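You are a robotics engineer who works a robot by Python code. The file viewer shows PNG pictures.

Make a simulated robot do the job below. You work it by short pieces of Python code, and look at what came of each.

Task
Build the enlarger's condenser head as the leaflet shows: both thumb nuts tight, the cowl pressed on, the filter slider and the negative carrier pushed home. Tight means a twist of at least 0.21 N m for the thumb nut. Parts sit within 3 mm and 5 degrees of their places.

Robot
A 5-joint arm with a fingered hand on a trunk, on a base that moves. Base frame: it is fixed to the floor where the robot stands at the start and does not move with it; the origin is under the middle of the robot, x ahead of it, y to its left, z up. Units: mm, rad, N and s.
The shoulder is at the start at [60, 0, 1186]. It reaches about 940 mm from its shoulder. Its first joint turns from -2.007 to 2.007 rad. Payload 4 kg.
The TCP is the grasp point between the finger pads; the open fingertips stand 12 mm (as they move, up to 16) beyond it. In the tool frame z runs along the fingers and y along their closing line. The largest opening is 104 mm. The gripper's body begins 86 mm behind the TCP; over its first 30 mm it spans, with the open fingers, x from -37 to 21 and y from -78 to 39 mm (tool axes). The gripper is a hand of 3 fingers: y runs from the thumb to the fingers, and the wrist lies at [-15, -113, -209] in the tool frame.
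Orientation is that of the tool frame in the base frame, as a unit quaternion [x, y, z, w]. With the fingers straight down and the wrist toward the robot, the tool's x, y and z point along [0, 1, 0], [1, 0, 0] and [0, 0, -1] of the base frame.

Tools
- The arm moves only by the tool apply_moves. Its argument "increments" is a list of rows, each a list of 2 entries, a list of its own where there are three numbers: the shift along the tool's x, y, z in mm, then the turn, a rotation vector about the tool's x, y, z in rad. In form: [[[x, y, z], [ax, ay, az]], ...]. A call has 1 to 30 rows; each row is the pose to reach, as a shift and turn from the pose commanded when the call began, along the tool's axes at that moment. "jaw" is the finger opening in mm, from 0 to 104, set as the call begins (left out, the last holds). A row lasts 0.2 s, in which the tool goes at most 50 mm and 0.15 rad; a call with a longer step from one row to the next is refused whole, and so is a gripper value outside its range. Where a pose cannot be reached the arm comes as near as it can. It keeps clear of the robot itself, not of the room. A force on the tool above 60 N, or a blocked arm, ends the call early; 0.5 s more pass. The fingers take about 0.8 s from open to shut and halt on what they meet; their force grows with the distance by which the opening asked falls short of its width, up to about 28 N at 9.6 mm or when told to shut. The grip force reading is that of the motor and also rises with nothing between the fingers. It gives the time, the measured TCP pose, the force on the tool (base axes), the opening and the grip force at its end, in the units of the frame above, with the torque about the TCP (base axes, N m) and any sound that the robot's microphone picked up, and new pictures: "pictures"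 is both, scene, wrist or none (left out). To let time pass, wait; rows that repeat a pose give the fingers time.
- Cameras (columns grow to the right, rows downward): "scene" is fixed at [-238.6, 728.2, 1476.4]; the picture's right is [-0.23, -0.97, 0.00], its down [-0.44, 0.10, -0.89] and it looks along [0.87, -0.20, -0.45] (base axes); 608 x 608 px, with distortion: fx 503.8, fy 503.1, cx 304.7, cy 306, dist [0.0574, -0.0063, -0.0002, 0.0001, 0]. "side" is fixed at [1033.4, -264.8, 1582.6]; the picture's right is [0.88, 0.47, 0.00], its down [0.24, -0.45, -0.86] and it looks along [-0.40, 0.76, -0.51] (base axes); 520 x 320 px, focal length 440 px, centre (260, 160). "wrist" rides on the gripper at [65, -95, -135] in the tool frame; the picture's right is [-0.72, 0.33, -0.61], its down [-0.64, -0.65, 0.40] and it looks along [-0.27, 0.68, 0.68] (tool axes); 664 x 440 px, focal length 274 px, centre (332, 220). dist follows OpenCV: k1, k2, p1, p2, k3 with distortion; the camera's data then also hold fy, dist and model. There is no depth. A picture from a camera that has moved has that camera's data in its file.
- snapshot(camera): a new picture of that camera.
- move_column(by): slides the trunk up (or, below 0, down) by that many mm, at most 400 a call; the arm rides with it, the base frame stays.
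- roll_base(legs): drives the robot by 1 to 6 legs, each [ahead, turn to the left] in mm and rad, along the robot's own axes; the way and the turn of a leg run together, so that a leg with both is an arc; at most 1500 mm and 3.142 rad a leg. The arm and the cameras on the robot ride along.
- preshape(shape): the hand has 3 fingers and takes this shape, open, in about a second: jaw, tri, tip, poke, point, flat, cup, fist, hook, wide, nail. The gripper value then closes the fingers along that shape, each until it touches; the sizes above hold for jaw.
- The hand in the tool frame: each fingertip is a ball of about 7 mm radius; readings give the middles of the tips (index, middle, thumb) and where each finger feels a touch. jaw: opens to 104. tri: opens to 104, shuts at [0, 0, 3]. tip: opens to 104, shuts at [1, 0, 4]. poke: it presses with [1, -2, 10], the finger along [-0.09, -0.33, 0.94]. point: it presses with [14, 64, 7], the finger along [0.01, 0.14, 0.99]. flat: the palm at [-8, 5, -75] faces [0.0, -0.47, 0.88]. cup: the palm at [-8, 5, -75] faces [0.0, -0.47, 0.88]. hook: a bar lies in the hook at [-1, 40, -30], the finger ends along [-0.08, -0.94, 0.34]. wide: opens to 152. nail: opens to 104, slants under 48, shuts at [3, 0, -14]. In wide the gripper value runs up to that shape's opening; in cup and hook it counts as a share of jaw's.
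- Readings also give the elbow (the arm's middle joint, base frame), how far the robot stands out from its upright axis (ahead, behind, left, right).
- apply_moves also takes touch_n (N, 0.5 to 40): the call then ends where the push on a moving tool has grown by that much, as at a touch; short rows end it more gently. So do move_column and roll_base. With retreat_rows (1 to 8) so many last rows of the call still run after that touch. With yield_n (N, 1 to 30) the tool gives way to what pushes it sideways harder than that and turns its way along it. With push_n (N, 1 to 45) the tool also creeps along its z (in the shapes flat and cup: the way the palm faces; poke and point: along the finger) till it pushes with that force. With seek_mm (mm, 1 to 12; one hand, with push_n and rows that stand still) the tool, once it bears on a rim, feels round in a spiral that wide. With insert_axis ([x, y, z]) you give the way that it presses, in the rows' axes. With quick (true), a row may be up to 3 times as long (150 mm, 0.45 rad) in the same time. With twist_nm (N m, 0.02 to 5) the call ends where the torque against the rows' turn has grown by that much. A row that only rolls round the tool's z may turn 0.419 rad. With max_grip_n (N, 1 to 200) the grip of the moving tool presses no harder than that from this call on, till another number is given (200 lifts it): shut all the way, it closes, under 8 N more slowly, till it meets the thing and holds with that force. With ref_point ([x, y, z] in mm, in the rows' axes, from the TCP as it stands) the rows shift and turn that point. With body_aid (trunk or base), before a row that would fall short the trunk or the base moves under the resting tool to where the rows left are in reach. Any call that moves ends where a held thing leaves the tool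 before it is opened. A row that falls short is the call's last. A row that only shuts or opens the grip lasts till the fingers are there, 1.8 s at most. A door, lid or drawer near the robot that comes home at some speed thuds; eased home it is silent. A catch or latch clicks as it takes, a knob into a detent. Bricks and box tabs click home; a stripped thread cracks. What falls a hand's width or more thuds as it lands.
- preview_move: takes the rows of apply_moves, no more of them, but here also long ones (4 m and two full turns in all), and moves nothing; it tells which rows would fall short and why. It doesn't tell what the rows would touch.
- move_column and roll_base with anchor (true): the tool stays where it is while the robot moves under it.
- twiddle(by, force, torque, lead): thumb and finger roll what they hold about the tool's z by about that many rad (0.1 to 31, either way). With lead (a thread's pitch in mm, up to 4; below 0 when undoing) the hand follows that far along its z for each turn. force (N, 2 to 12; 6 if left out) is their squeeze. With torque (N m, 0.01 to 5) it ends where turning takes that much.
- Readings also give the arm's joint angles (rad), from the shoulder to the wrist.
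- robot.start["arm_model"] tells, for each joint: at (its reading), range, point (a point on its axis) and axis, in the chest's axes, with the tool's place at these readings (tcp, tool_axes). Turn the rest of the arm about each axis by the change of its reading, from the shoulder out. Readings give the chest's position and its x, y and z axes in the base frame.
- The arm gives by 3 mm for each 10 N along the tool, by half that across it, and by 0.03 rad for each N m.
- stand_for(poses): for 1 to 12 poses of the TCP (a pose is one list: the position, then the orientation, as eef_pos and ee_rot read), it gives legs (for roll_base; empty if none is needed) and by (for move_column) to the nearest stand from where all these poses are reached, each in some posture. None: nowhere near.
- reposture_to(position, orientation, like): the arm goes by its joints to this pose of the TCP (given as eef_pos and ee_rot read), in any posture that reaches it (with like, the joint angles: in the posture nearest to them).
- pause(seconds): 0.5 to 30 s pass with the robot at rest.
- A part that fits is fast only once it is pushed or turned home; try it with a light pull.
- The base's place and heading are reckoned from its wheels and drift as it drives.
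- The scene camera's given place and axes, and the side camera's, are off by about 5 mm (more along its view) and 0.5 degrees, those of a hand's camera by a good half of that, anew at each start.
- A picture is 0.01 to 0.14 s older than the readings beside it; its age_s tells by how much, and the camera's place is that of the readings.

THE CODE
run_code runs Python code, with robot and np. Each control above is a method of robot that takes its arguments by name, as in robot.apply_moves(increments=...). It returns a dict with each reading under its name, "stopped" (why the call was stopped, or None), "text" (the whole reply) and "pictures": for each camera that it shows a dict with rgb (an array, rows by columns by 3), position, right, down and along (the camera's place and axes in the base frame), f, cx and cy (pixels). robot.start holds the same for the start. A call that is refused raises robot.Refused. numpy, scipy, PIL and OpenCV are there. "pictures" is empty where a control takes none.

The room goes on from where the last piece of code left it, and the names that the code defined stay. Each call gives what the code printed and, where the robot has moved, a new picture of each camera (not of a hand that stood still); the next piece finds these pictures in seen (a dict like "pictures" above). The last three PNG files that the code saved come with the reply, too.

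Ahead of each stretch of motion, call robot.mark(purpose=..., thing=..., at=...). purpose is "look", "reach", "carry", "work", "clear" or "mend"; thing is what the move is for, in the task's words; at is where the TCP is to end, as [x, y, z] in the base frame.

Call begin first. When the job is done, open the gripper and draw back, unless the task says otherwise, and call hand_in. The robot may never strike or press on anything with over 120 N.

Request:
begin()

```text
The code runs in /workdir/runs/start0.
time_s: 0.0
eef_pos: [180.4, 366.5, 1202.1]
ee_rot: [0.182, 0.983, 0.0, -0.004]
ft_force: [-0.4, 0.2, 0.3]
torque: [0.0, 0.0, -0.01]
gripper_width: 103.4
grip_force: 0.1
shape: jaw
fingertips: [[6.2, 58.2, 2.8], [-11.4, 59.5, 3.9], [0.6, -59.5, 1.6]]
joint angles: [-1.213, -0.311, 0.0, 2.295, 0.0, 0.511, 0.01]
elbow: [38.2, -64.6, 1521.4]
trunk travel left (down, up): [-699.0, 291.0]
robot x, y, heading: [-1.1, -0.8, 0.005]
stands out: [286.0, 286.0, 437.0, 326.0]
chest position: [-0.4, -0.9, 1186.1]
chest axes: [[1.0, 0.0, 0.0], [0.0, 1.0, -0.0001], [0.0, 0.0001, 1.0]]
at 0 s; pictures: scene, wrist, side
```

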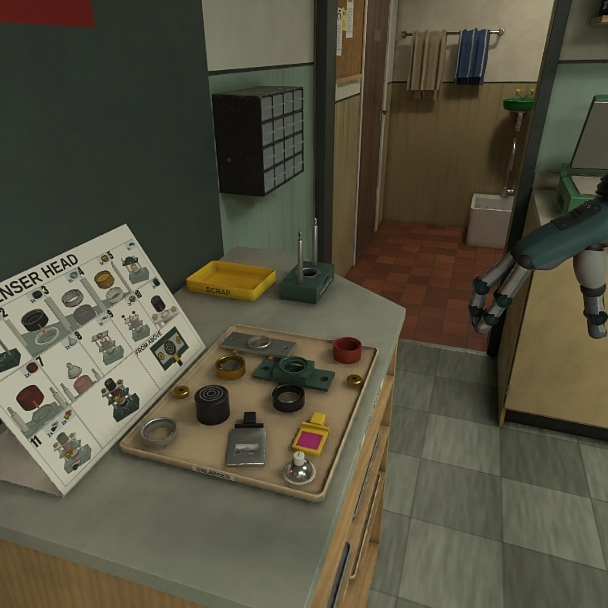

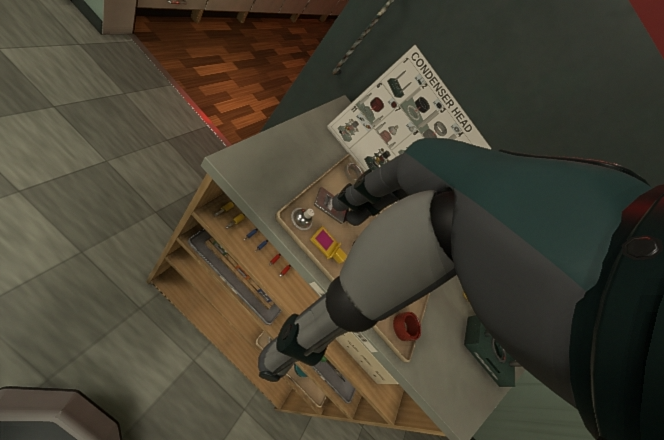

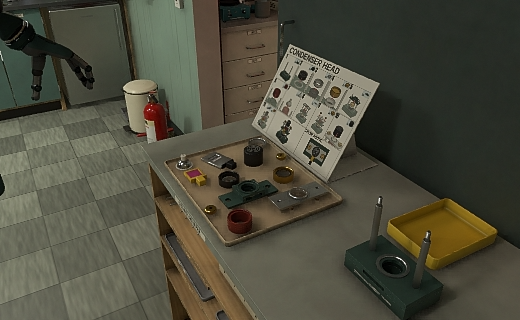

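```python
from PIL import Image
import os, json
print(os.getcwd())
st=robot.start
for k,v in st.items():
    if k!='pictures': print(k, v)
for k,p in st['pictures'].items():
    print(k,{a:(b if a!='rgb' else b.shape) for a,b in p.items()})
def crop(p,box,s,name):
    im=Image.fromarray(p['rgb'] if isinstance(p,dict) else p).crop(box)
    im=im.resize((int(im.width*s),int(im.height*s)),Image.LANCZOS); im.save(name); return name
P=st['pictures']
crop(P['scene'],(0,215,215,505),4.5,'a.png')
crop(P['side'],(245,35,390,190),7,'b.png')
crop(P['scene'],(110,310,400,510),4.5,'c.png')
```

```text
/workdir/runs/start0
stopped None
text time_s: 0.0
eef_pos: [180.4, 366.5, 1202.1]
ee_rot: [0.182, 0.983, 0.0, -0.004]
ft_force: [-0.4, 0.2, 0.3]
torque: [0.0, 0.0, -0.01]
gripper_width: 103.4
grip_force: 0.1
shape: jaw
fingertips: [[6.2, 58.2, 2.8], [-11.4, 59.5, 3.9], [0.6, -59.5, 1.6]]
joint angles: [-1.213, -0.311, 0.0, 2.295, 0.0, 0.511, 0.01]
elbow: [38.2, -64.6, 1521.4]
trunk travel left (down, up): [-699.0, 291.0]
robot x, y, heading: [-1.1, -0.8, 0.005]
stands out: [286.0, 286.0, 437.0, 326.0]
chest position: [-0.4, -0.9, 1186.1]
chest axes: [[1.0, 0.0, 0.0], [0.0, 1.0, -0.0001], [0.0, 0.0001, 1.0]]
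time_s 0.0
eef_pos [180.4, 366.5, 1202.1]
ee_rot [0.182, 0.983, 0.0, -0.004]
ft_force [-0.4, 0.2, 0.3]
torque [0.0, 0.0, -0.01]
gripper_width 103.4
grip_force 0.1
shape jaw
fingertips [[6.2, 58.2, 2.8], [-11.4, 59.5, 3.9], [0.6, -59.5, 1.6]]
joint angles [-1.213, -0.311, 0.0, 2.295, 0.0, 0.511, 0.01]
elbow [38.2, -64.6, 1521.4]
trunk travel left (down, up) [-699.0, 291.0]
robot x, y, heading [-1.1, -0.8, 0.005]
stands out [286.0, 286.0, 437.0, 326.0]
chest position [-0.4, -0.9, 1186.1]
chest axes [[1.0, 0.0, 0.0], [0.0, 1.0, -0.0001], [0.0, 0.0001, 1.0]]
arm_model {'at': [-1.21353, -0.30997, 0.0, 2.29563, 0.0, 0.51103, 0.011], 'range': [[-1.95477, 1.95477], [-0.31416, 2.70526], [0.0, 0.0], [0.03491, 2.56563], [0.0, 0.0], [-2.00713, 2.00713], [-3.00197, 3.00197]], 'point': [[60.0, -0.1, -99.9], [60.0, -0.1, 0.1], [49.2, -29.2, 97.0], [36.3, -63.8, 334.7], [77.9, 47.6, 323.1], [155.0, 254.4, 226.0], [169.8, 293.8, 170.1]], 'axis': [[0.0, 0.0001, -1.0], [-0.9368, 0.3497, 0.0001], [0.0, 0.0, 0.0], [-0.9368, 0.3497, 0.0001], [0.0, 0.0, 0.0], [-0.9368, 0.3497, 0.0001], [0.2103, 0.5634, -0.799]], 'slides': [False, False, False, False, False, False, False], 'tcp': [180.2, 366.1, 16.8], 'tool_axes': [[-0.9337, 0.358, 0.0067], [0.358, 0.9337, -0.0006], [-0.0065, 0.0018, -1.0]]}
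scene {'position': array([-238.6,  728.2, 1476.4]), 'right': array([-0.2294, -0.9733,  0.    ]), 'down': array([-0.4416,  0.1041, -0.8912]), 'along': array([ 0.8674, -0.2044, -0.4537]), 'f': 503.8, 'cx': 304.7, 'cy': 306.0, 'fy': 503.1, 'dist': array([ 0.0574, -0.0063, -0.0002,  0.0001,  0.    ]), 'model': 'radial', 'age_s': 0.095, 'rgb': (608, 608, 3)}
wrist {'position': array([  86.4,  301. , 1338.5]), 'right': array([0.7923, 0.0463, 0.6084]), 'down': array([ 0.3622, -0.8381, -0.4079]), 'along': array([ 0.4911,  0.5436, -0.6808]), 'f': 274.1, 'cx': 332.0, 'cy': 220.0, 'age_s': 0.023, 'rgb': (440, 664, 3)}
side {'position': array([1033.4, -264.8, 1582.6]), 'right': array([0.8835, 0.4684, 0.    ]), 'down': array([ 0.24  , -0.4527, -0.8588]), 'along': array([-0.4023,  0.7587, -0.5123]), 'f': 439.6, 'cx': 260.0, 'cy': 160.0, 'age_s': 0.097, 'rgb': (320, 520, 3)}
at 0 s; pictures: a.png, b.png, c.png
```

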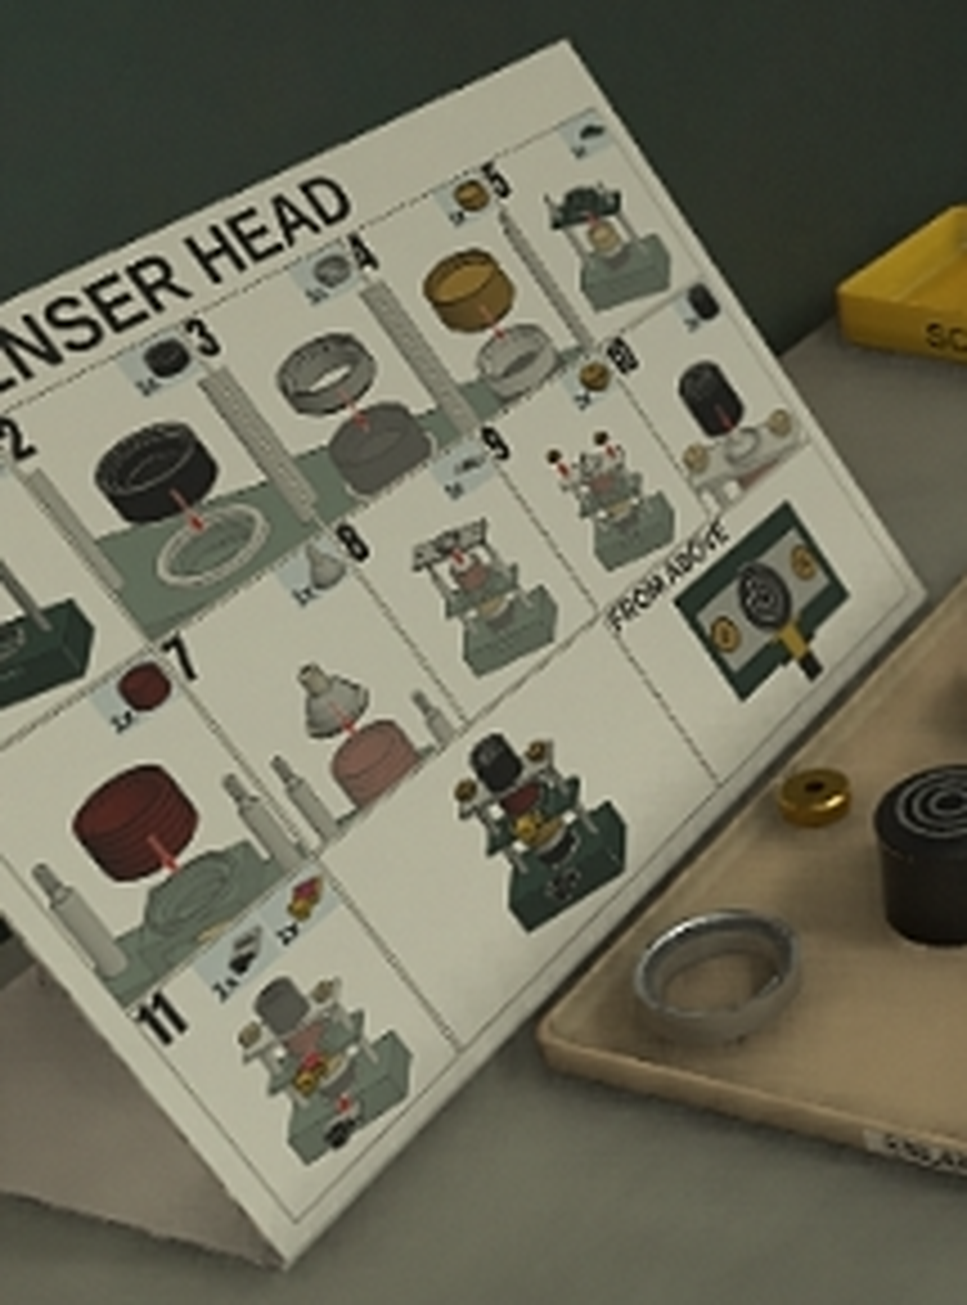

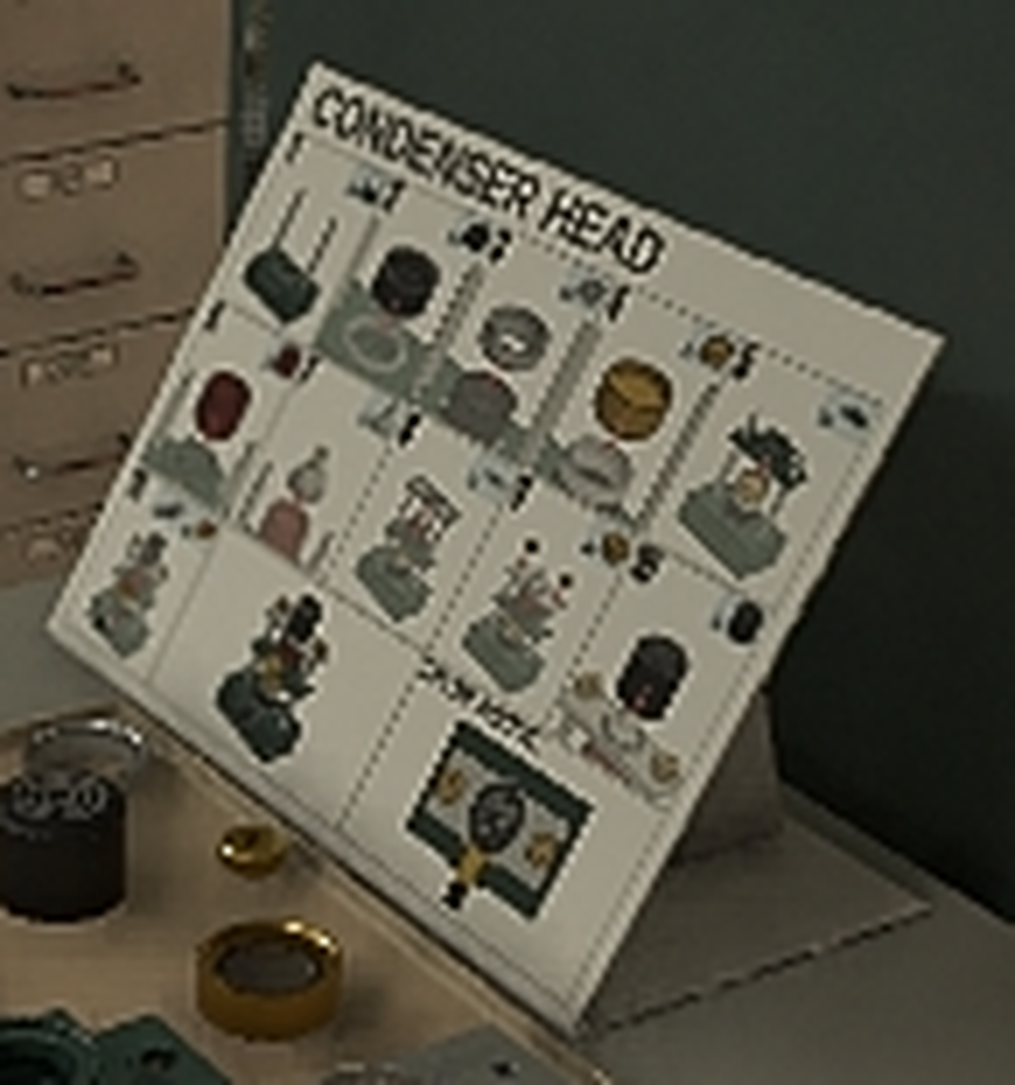

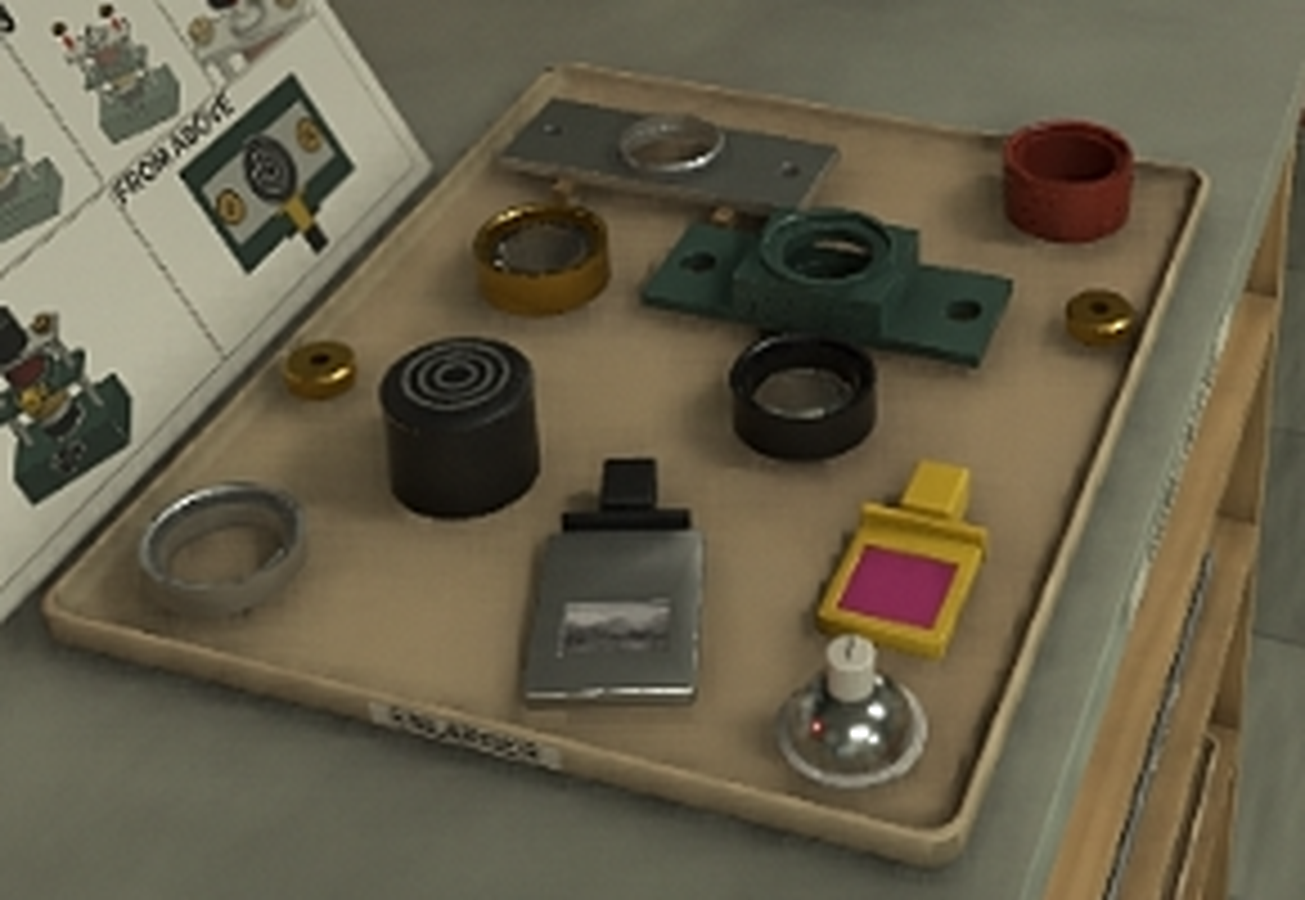

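```python
import cv2, time
def snap(cam):
    r=robot.snapshot(camera=cam)
    return r['pictures'][cam]
def avg(cam,n=6):
    ps=[snap(cam) for _ in range(n)]
    p=dict(ps[-1]); p['rgb']=np.clip(np.mean([q['rgb'].astype(float) for q in ps],0),0,255).astype(np.uint8)
    return p
S0=avg('scene',8); D0=avg('side',8); W0=avg('wrist',8)
def crop(p,box,s,name,gamma=1.0,grid=0):
    a=p['rgb'] if isinstance(p,dict) else p
    a=(255*(a/255.)**gamma).astype(np.uint8)
    im=Image.fromarray(a).crop(box)
    im=im.resize((int(im.width*s),int(im.height*s)),Image.BICUBIC)
    if grid:
        from PIL import ImageDraw
        d=ImageDraw.Draw(im)
        for x in range((box[0]//grid+1)*grid,box[2],grid):
            X=(x-box[0]+.5)*s; d.line([(X,0),(X,8)],fill=(255,255,0)); d.text((X+2,8),str(x),fill=(255,255,0))
        for y in range((box[1]//grid+1)*grid,box[3],grid):
            Y=(y-box[1]+.5)*s; d.line([(0,Y),(8,Y)],fill=(255,255,0)); d.text((10,Y-5),str(y),fill=(255,255,0))
    im.save(name); return name
crop(S0,(260,205,350,315),10,'a.png',0.7,10)
crop(D0,(330,185,460,320),8,'b.png',0.7,10)
crop(D0,(155,125,355,255),6.5,'c.png',0.7,10)
```

```text
at 0 s; pictures: a.png, b.png, c.png
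```

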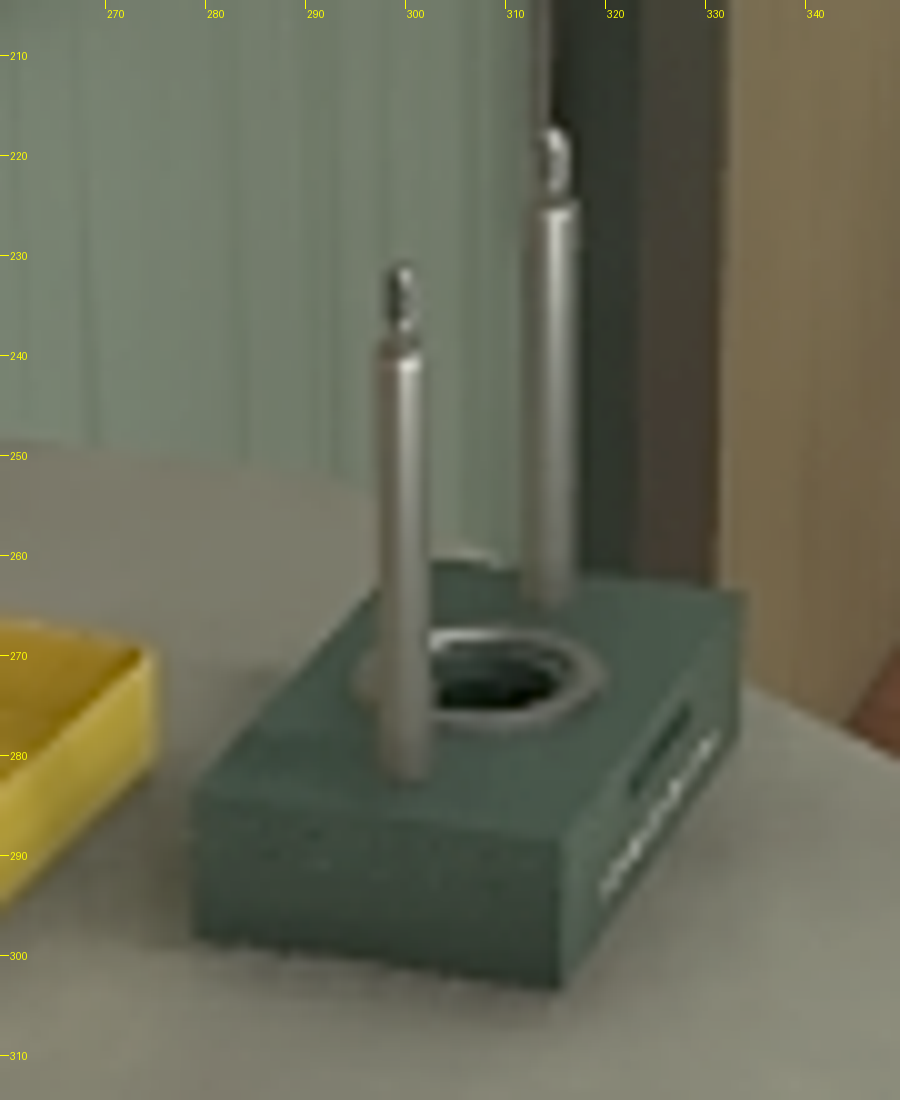

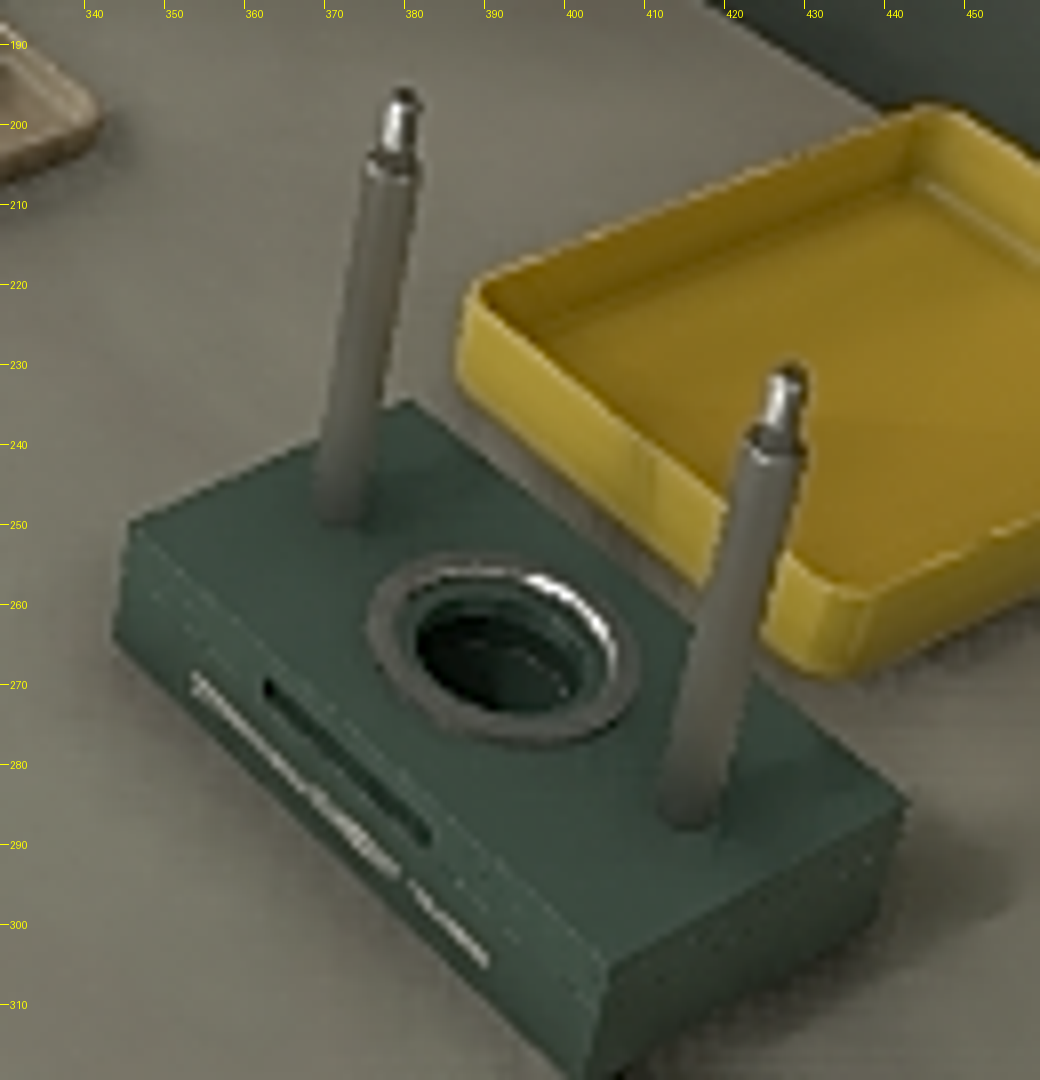

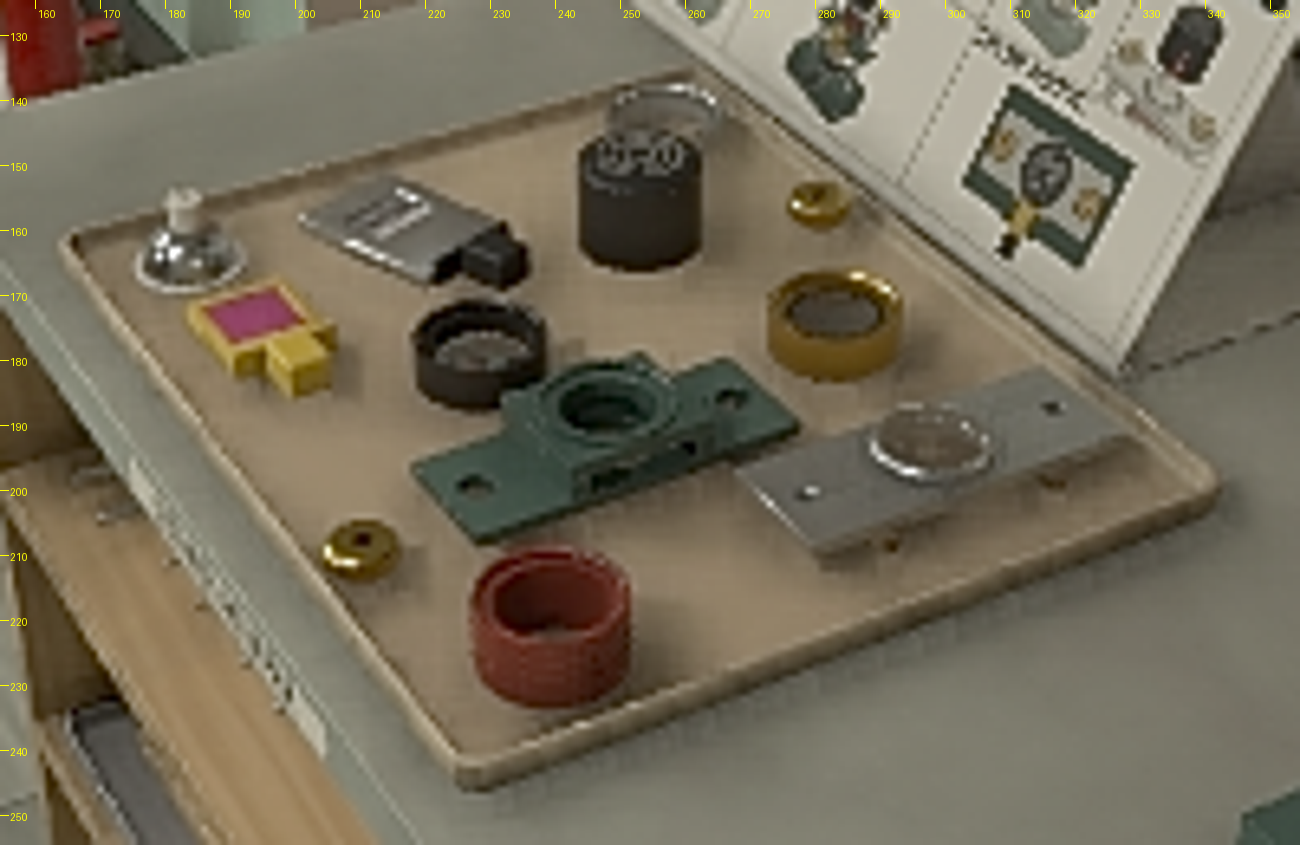

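```python
crop(S0,(205,318,385,420),7.5,'a.png',0.7,10)
crop(S0,(115,375,345,505),6,'b.png',0.7,10)
crop(W0,(265,140,525,400),5,'c.png',0.7,10)
```

```text
at 0 s; pictures: a.png, b.png, c.png
```

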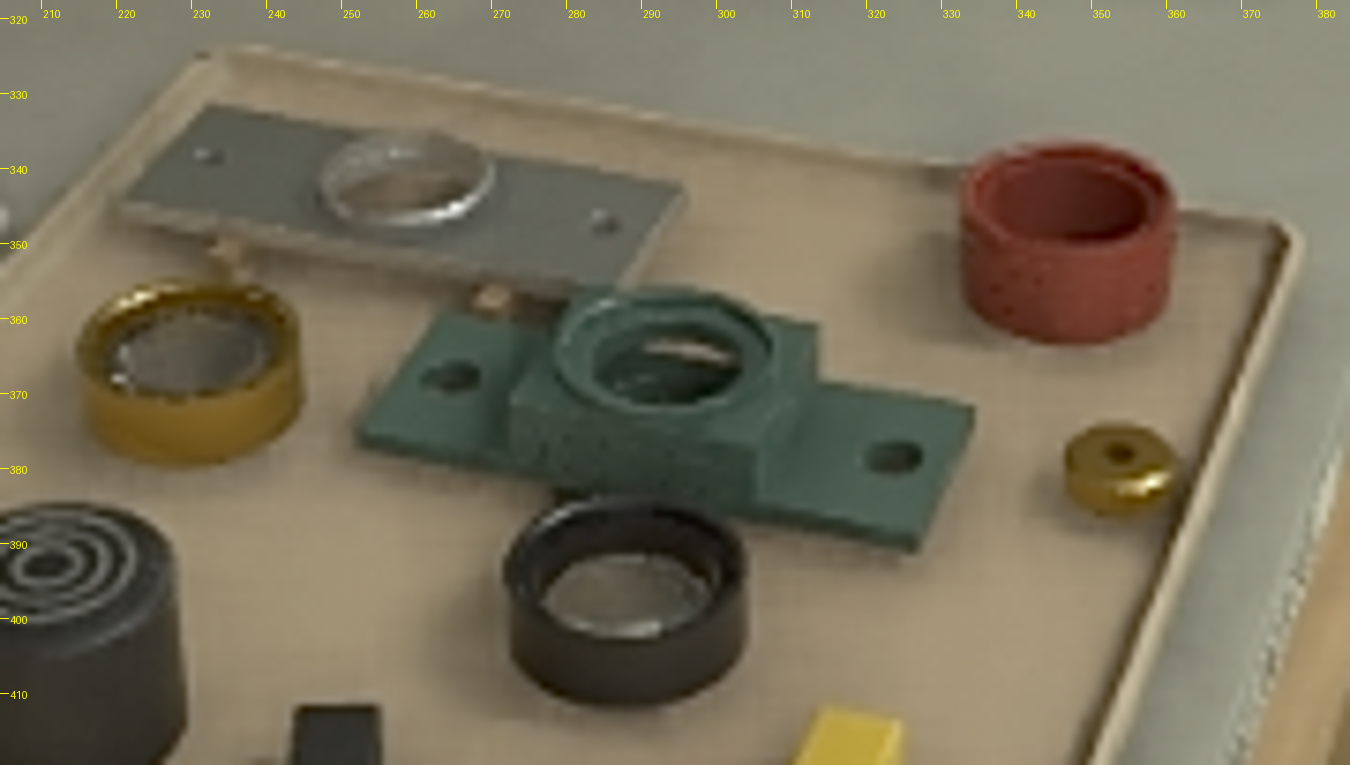

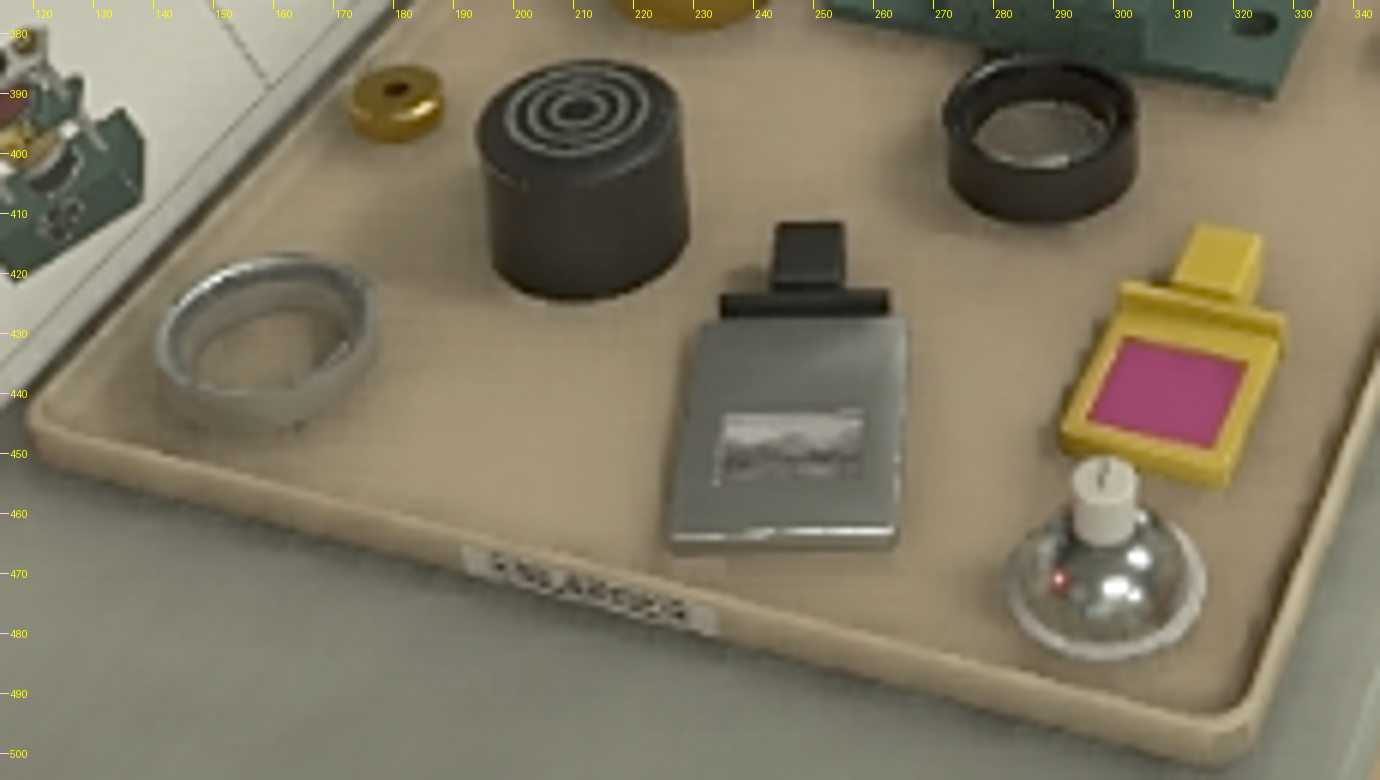

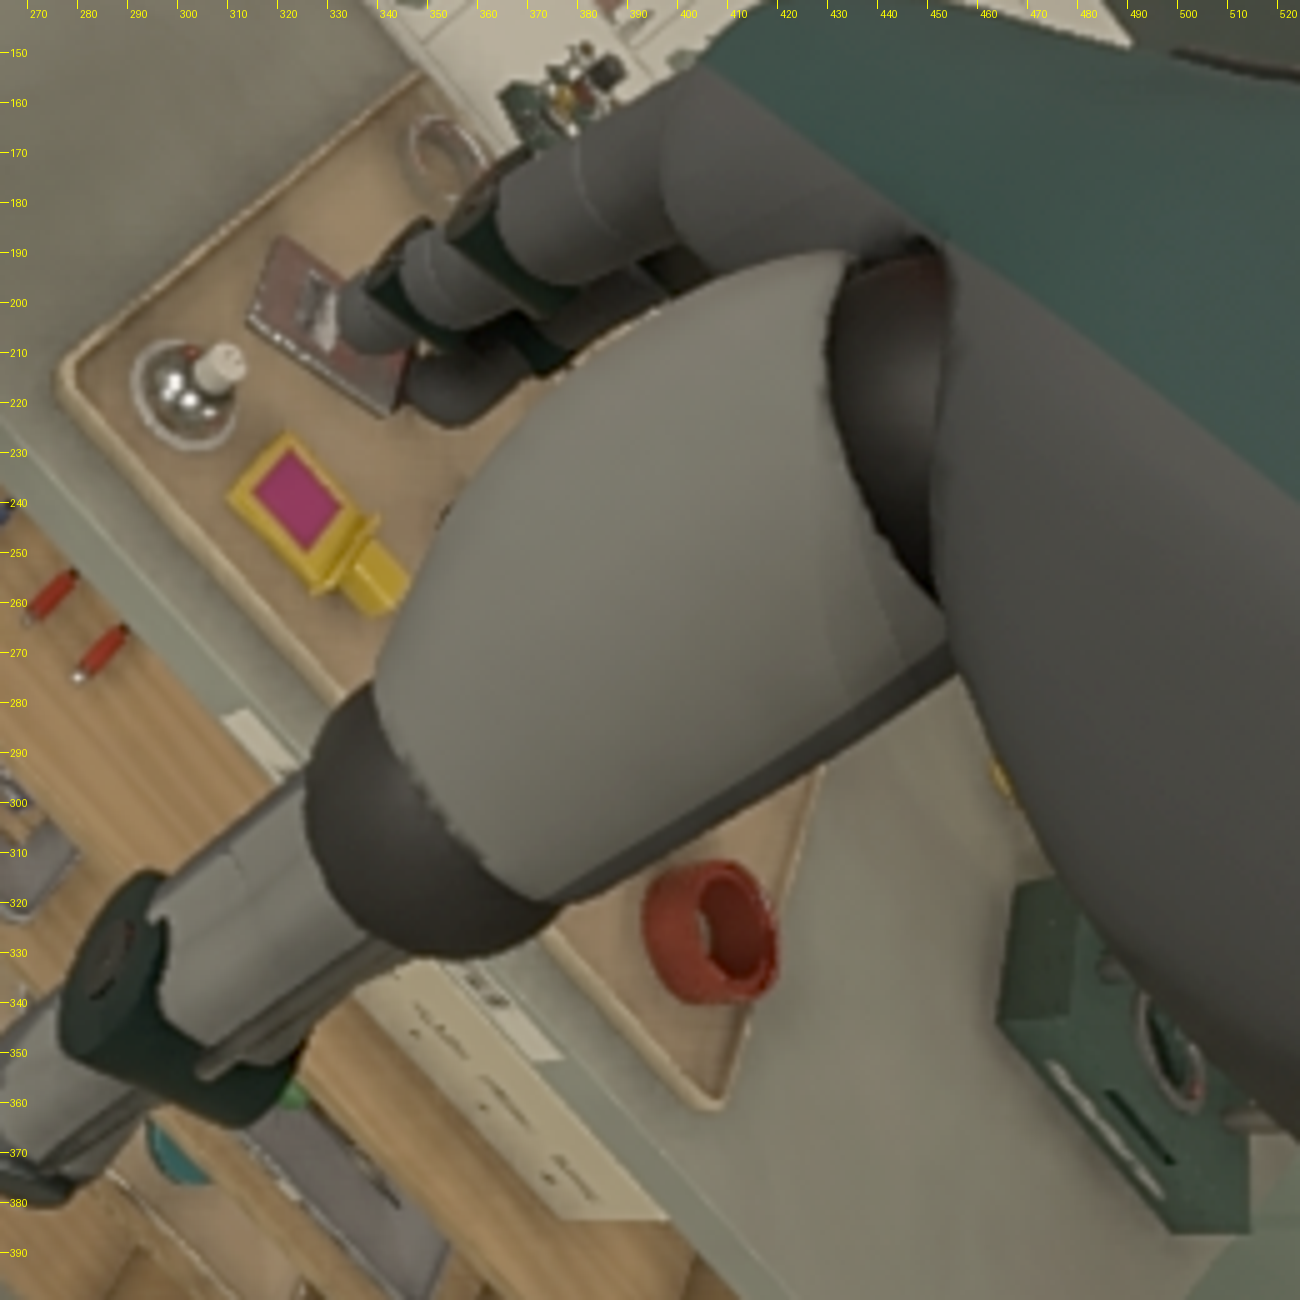

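```python
from scipy.spatial.transform import Rotation as Rot
from scipy.optimize import least_squares
np.set_printoptions(precision=2,suppress=True,linewidth=160)
class Cam:
    def __init__(s,p):
        s.C=np.array(p['position'],float); R=np.array([p['right'],p['down'],p['along']],float)
        U,_,V=np.linalg.svd(R); s.R=U@V
        s.f=p['f']; s.fy=p.get('fy',p['f']); s.cx=p['cx']; s.cy=p['cy']; s.d=np.array(p.get('dist',np.zeros(5)),float)
    def mod(s,dx):
        import copy; c=copy.copy(s); c.C=s.C+s.R.T@dx[:3]; c.R=Rot.from_rotvec(dx[3:6]).as_matrix()@s.R; return c
    def proj(s,X):
        X=np.asarray(X,float); q=(X-s.C)@s.R.T; x=q[...,0]/q[...,2]; y=q[...,1]/q[...,2]
        k1,k2,p1,p2,k3=s.d; r2=x*x+y*y; k=1+k1*r2+k2*r2*r2+k3*r2**3
        xd=x*k+2*p1*x*y+p2*(r2+2*x*x); yd=y*k+p1*(r2+2*y*y)+2*p2*x*y
        return np.stack([s.f*xd+s.cx,s.fy*yd+s.cy],-1)
    def ray(s,uv):
        K=np.array([[s.f,0,s.cx],[0,s.fy,s.cy],[0,0,1]])
        x,y=cv2.undistortPoints(np.array([[uv]],float),K,s.d)[0,0]
        v=s.R.T@np.array([x,y,1.]); return v/np.linalg.norm(v)
    def atz(s,uv,z):
        v=s.ray(uv); return s.C+v*(z-s.C[2])/v[2]
def tri(obs):
    A=np.zeros((3,3)); b=np.zeros(3)
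    for c,uv in obs:
        v=c.ray(uv); M=np.eye(3)-np.outer(v,v); A+=M; b+=M@c.C
    X=np.linalg.solve(A,b)
    r=least_squares(lambda X:np.concatenate([c.proj(X)-uv for c,uv in obs]),X)
    return r.x,r.fun
def px(o,s): return lambda X,Y:np.array([o[0]+X/s,o[1]+Y/s])
sa=px((260,205),10); db=px((330,185),8); dc=px((155,125),6.5); s1=px((205,318),7.5); s2=px((115,375),6); w=px((265,140),5)
sl=px((0,215),4.5); dl=px((245,35),7)
pts={
'tipA':dict(s=sa(402,267),d=db(403,97)),
'tipB':dict(s=sa(553,131),d=db(790,373)),
'bAw':dict(s=sa(192,797),d=db(410,400)),
'bAf':dict(s=sa(563,835),d=db(130,523)),
'bBf':dict(s=sa(746,592),d=db(608,968)),
'bAf0':dict(s=sa(563,990),d=db(113,637),w=w(997,1022)),
'seat':dict(s=sa(482,678),d=db(503,648)),
'slotA':dict(s=sa(631,787),d=db(266,686),w=w(1108,1093)),
'slotB':dict(s=sa(691,712),d=db(430,840),w=w(1173,1163)),
'nut1':dict(s=s1(1120,453),d=dc(362,539)),
'nut2':dict(s=s2(396,89),d=dc(818,192)),
'red':dict(s=s1(1068,195),d=dc(551,595),w=w(738,928)),
'brH1':dict(s=s1(893,456),d=dc(476,485)),
'brH2':dict(s=s1(451,377),d=dc(730,398)),
'brC':dict(s=s1(664,349),d=dc(608,400)),
'brK1':dict(s=s1(975,406),d=dc(480,535)),
'brK2':dict(s=s1(918,541),d=dc(411,467)),
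'brK3':dict(s=s1(356,428),d=dc(727,357)),
'plH1':dict(s=s1(604,222),d=dc(808,492)),
'plH2':dict(s=s1(208,155),d=dc(1051,407)),
'plC':dict(s=s1(408,178),d=dc(930,441)),
'plK1':dict(s=s1(686,186),d=dc(820,553)),
'plK2':dict(s=s1(208,104),d=dc(1130,431)),
'plK3':dict(s=s1(113,206),d=dc(1043,364)),
'black':dict(s=s1(626,567),d=dc(481,337)),
'brass':dict(s=s1(189,341),d=dc(835,306)),
'cowl':dict(s=s2(580,110),d=dc(640,155)),
'ring':dict(s=s2(266,325),d=dc(665,110),w=w(447,158)),
'lampTop':dict(s=s2(1104,478),d=dc(184,197),w=w(228,360)),
'lampRim':dict(s=s2(1106,580),d=dc(190,262),w=w(184,394)),
'm1':dict(s=s2(1125,336),d=dc(303,316),w=w(342,506)),
'm2':dict(s=s2(1249,362),d=dc(236,341),w=w(306,548)),
'm3':dict(s=s2(1213,448),d=dc(203,305),w=w(252,491)),
'm4':dict(s=s2(1086,418),d=dc(270,286),w=w(290,446)),
'carK1':dict(s=s2(670,540),d=dc(392,177),w=w(281,235)),
'carK2':dict(s=s2(895,535),d=dc(299,216),w=w(247,316)),
'lfTR':dict(s=sl(568,40),d=dl(944,338)),
'lfBR':dict(s=sl(928,595),d=dl(577,1033)),
'lfBL':dict(s=sl(287,1265),d=dl(47,628)),
}
cams0=dict(s=Cam(S0),d=Cam(D0),w=Cam(W0))
X0={}
for k,o in pts.items():
    X,r=tri([(cams0[c],uv) for c,uv in o.items()]); X0[k]=X; print(k,X,r)
```

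```text
tipA [ 912.79  467.55 1078.61] [ 0.24  0.28  0.18 -0.24]
tipB [1014.85  403.9  1078.33] [ 0.04  0.05  0.03 -0.04]
bAw [918.62 523.26 941.15] [-0.3  -0.32 -0.25  0.29]
bAf [866.88 437.79 943.79] [ 0.03  0.03  0.02 -0.02]
bBf [1010.17  347.89  943.35] [ 0.19  0.17  0.12 -0.12]
bAf0 [866.62 438.42 903.66] [-0.35 -1.08  0.26 -0.47 -1.52  0.97]
seat [964.83 435.29 945.71] [-0.11 -0.11 -0.08  0.08]
slotA [914.05 407.55 934.48] [-0.07 -0.51  0.21 -0.33 -0.81  0.53]
slotB [963.76 377.36 933.94] [-0.07 -1.29  0.36 -0.51 -1.72  0.93]
nut1 [511.97 454.7  917.98] [-0.21 -0.13 -0.28  0.17]
nut2 [551.85 775.6  917.67] [-0.18 -0.19 -0.29  0.32]
red [606.23 440.26 938.14] [-0.61 -0.76  0.25 -0.67 -1.25  1.08]
brH1 [529.28 509.58 914.03] [-0.23 -0.15 -0.3   0.21]
brH2 [590.38 613.18 913.68] [ 0.04  0.03  0.05 -0.05]
brC [560.95 562.   933.83] [-0.04 -0.03 -0.05  0.04]
brK1 [547.21 482.73 913.34] [-0.32 -0.21 -0.4   0.28]
brK2 [497.3  511.74 910.76] [-0.2  -0.12 -0.27  0.18]
brK3 [574.52 640.76 912.78] [-0.04 -0.03 -0.05  0.05]
plH1 [650.41 560.69 918.74] [-0.3  -0.25 -0.35  0.32]
plH2 [712.67 663.86 917.89] [ 0.07  0.07  0.09 -0.1 ]
plC [680.66 610.99 922.15] [-0.18 -0.17 -0.21  0.21]
plK1 [669.59 532.71 915.05] [-0.17 -0.14 -0.19  0.17]
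plK2 [746.6  661.34 916.7 ] [-0.37 -0.38 -0.42  0.47]
plK3 [696.45 693.2  915.35] [-0.26 -0.27 -0.32  0.36]
black [484.37 588.04 925.32] [-0.15 -0.11 -0.22  0.18]
brass [606.04 679.88 925.49] [-0.12 -0.11 -0.16  0.17]
cowl [487.44 722.1  947.12] [-0.17 -0.16 -0.28  0.28]
ring [449.69 812.43 920.04] [-0.97 -0.94 -0.81 -0.47 -1.36  1.68]
lampTop [315.72 608.08 941.92] [-1.22 -0.63 -0.69 -1.2  -1.24  1.75]
lampRim [315.8  607.83 908.28] [-1.27 -0.62 -0.61 -1.28 -1.32  1.89]
m1 [396.11 583.71 914.29] [-0.8  -0.73 -0.19 -0.56 -1.23  1.06]
m2 [378.5  554.82 914.45] [-1.8  -0.77 -1.01 -1.13 -1.33  2.16]
m3 [349.35 571.93 914.07] [-1.51 -0.88 -0.78 -0.97 -1.52  1.83]
m4 [367.03 601.16 913.96] [-0.87 -0.51 -0.03 -1.26 -1.25  1.6 ]
carK1 [354.88 713.05 909.13] [-1.38 -0.99 -1.02 -0.99 -1.66  2.15]
carK2 [339.9  657.55 912.01] [-1.4  -0.84 -1.05 -0.91 -1.38  1.92]
lfTR [ 798.12  851.12 1162.35] [-0.16 -0.32 -0.19  0.44]
lfBR [721.31 722.12 900.45] [-0.33 -0.36 -0.41  0.48]
lfBL [358.81 942.47 899.46] [-0.18 -0.19 -0.43  0.48]
at 0 s; pictures: none, as the robot has not moved
```

```python
crop(S0,(0,0,608,608),2.2,'a.png',0.7,50)
crop(W0,(0,0,664,440),2.2,'b.png',0.6,50)
crop(D0,(0,0,520,320),2.8,'c.png',0.7,50)
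th=np.arctan2(*(X0['tipB']-X0['tipA'])[[1,0]]); print(np.degrees(th))
U=np.array([np.cos(th),np.sin(th),0]); V=np.array([-np.sin(th),np.cos(th),0])
def tf(X): X=np.asarray(X,float); return np.array([X@U,X@V,X[2]])
for k,X in X0.items(): print(k,tf(X))
cs,cd,cw=cams0['s'],cams0['d'],cams0['w']
for uv in [(405,308),(340,277),(310,600),(0,530),(240,247),(225,252),(370,410)]: print('s',uv,tf(cs.atz(uv,900)))
for uv in [(204,158),(345,97),(470,425),(300,265)]: print('w',uv,tf(cw.atz(uv,900)))
for uv in [(146,146),(250,120),(258,320)]: print('d',uv,tf(cd.atz(uv,900)))
for uv in [(151,279),(278,408)]: print('wfloor',uv,tf(cw.atz(uv,0)))
for uv in [(500,425),(608,448),(490,355),(400,338)]: print('sfloor',uv,tf(cs.atz(uv,0)))
```

```text
-31.951980074473962
tipA [ 527.06  879.77 1078.61]
tipB [ 647.34  879.77 1078.33]
bAw [502.52 930.12 941.15]
bAf [503.85 830.22 943.79]
bBf [673.01 829.77 943.35]
bAf0 [503.31 830.62 903.66]
seat [588.29 879.93 945.71]
slotA [559.89 829.52 934.48]
slotB [618.04 830.22 933.94]
nut1 [193.77 656.75 917.98]
nut2 [ 57.78 950.13 917.67]
red [281.39 694.38 938.14]
brH1 [179.42 712.48 914.03]
brH2 [176.43 832.71 913.68]
brC [178.55 773.71 933.83]
brK1 [208.84 699.18 913.34]
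brK2 [151.13 697.39 910.76]
brK3 [148.38 847.72 912.78]
plH1 [255.15 819.94 918.74]
plH2 [253.38 940.43 917.89]
plC [254.19 878.63 922.15]
plK1 [286.23 806.35 915.05]
plK2 [283.49 956.25 916.7 ]
plK3 [224.08 956.74 915.35]
black [ 99.79 755.28 925.32]
brass [154.42 897.59 925.49]
cowl [ 31.45 870.65 947.12]
ring [-48.39 927.32 920.04]
lampTop [-53.92 683.03 941.92]
lampRim [-53.71 682.86 908.28]
m1 [ 27.2  704.9  914.29]
m2 [ 27.54 671.06 914.45]
m3 [ -6.25 670.15 914.07]
m4 [ -6.72 704.31 913.96]
carK1 [-76.24 792.82 909.13]
carK2 [-59.58 737.8  912.01]
lfTR [ 226.78 1144.54 1162.35]
lfBR [229.87 994.44 900.45]
lfBL [-194.32  989.57  899.46]
s (405, 308) [554.43 613.7  900.  ]
s (340, 277) [689.12 817.69 900.  ]
s (310, 600) [-229.12  606.47  900.  ]
s (0, 530) [-265.4  1026.92  900.  ]
s (240, 247) [ 820.13 1191.21  900.  ]
s (225, 252) [ 763.06 1216.76  900.  ]
s (370, 410) [133.01 612.13 900.  ]
w (204, 158) [-258.51  614.9   900.  ]
w (345, 97) [-251.74 1213.81  900.  ]
w (470, 425) [570.08 664.7  900.  ]
w (300, 265) [  8.62 612.95 900.  ]
d (146, 146) [-231.58  624.46  900.  ]
d (250, 120) [-232.22 1005.43  900.  ]
d (258, 320) [533.85 598.07 900.  ]
wfloor (151, 279) [-242.8  651.6    0. ]
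wfloor (278, 408) [553.75 641.12   0.  ]
sfloor (500, 425) [1344.07  242.97    0.  ]
sfloor (608, 448) [1341.22 -166.55    0.  ]
sfloor (490, 355) [1927.1   289.04    0.  ]
sfloor (400, 338) [1950.78  773.95    0.  ]
at 0 s; pictures: a.png, b.png, c.png
```

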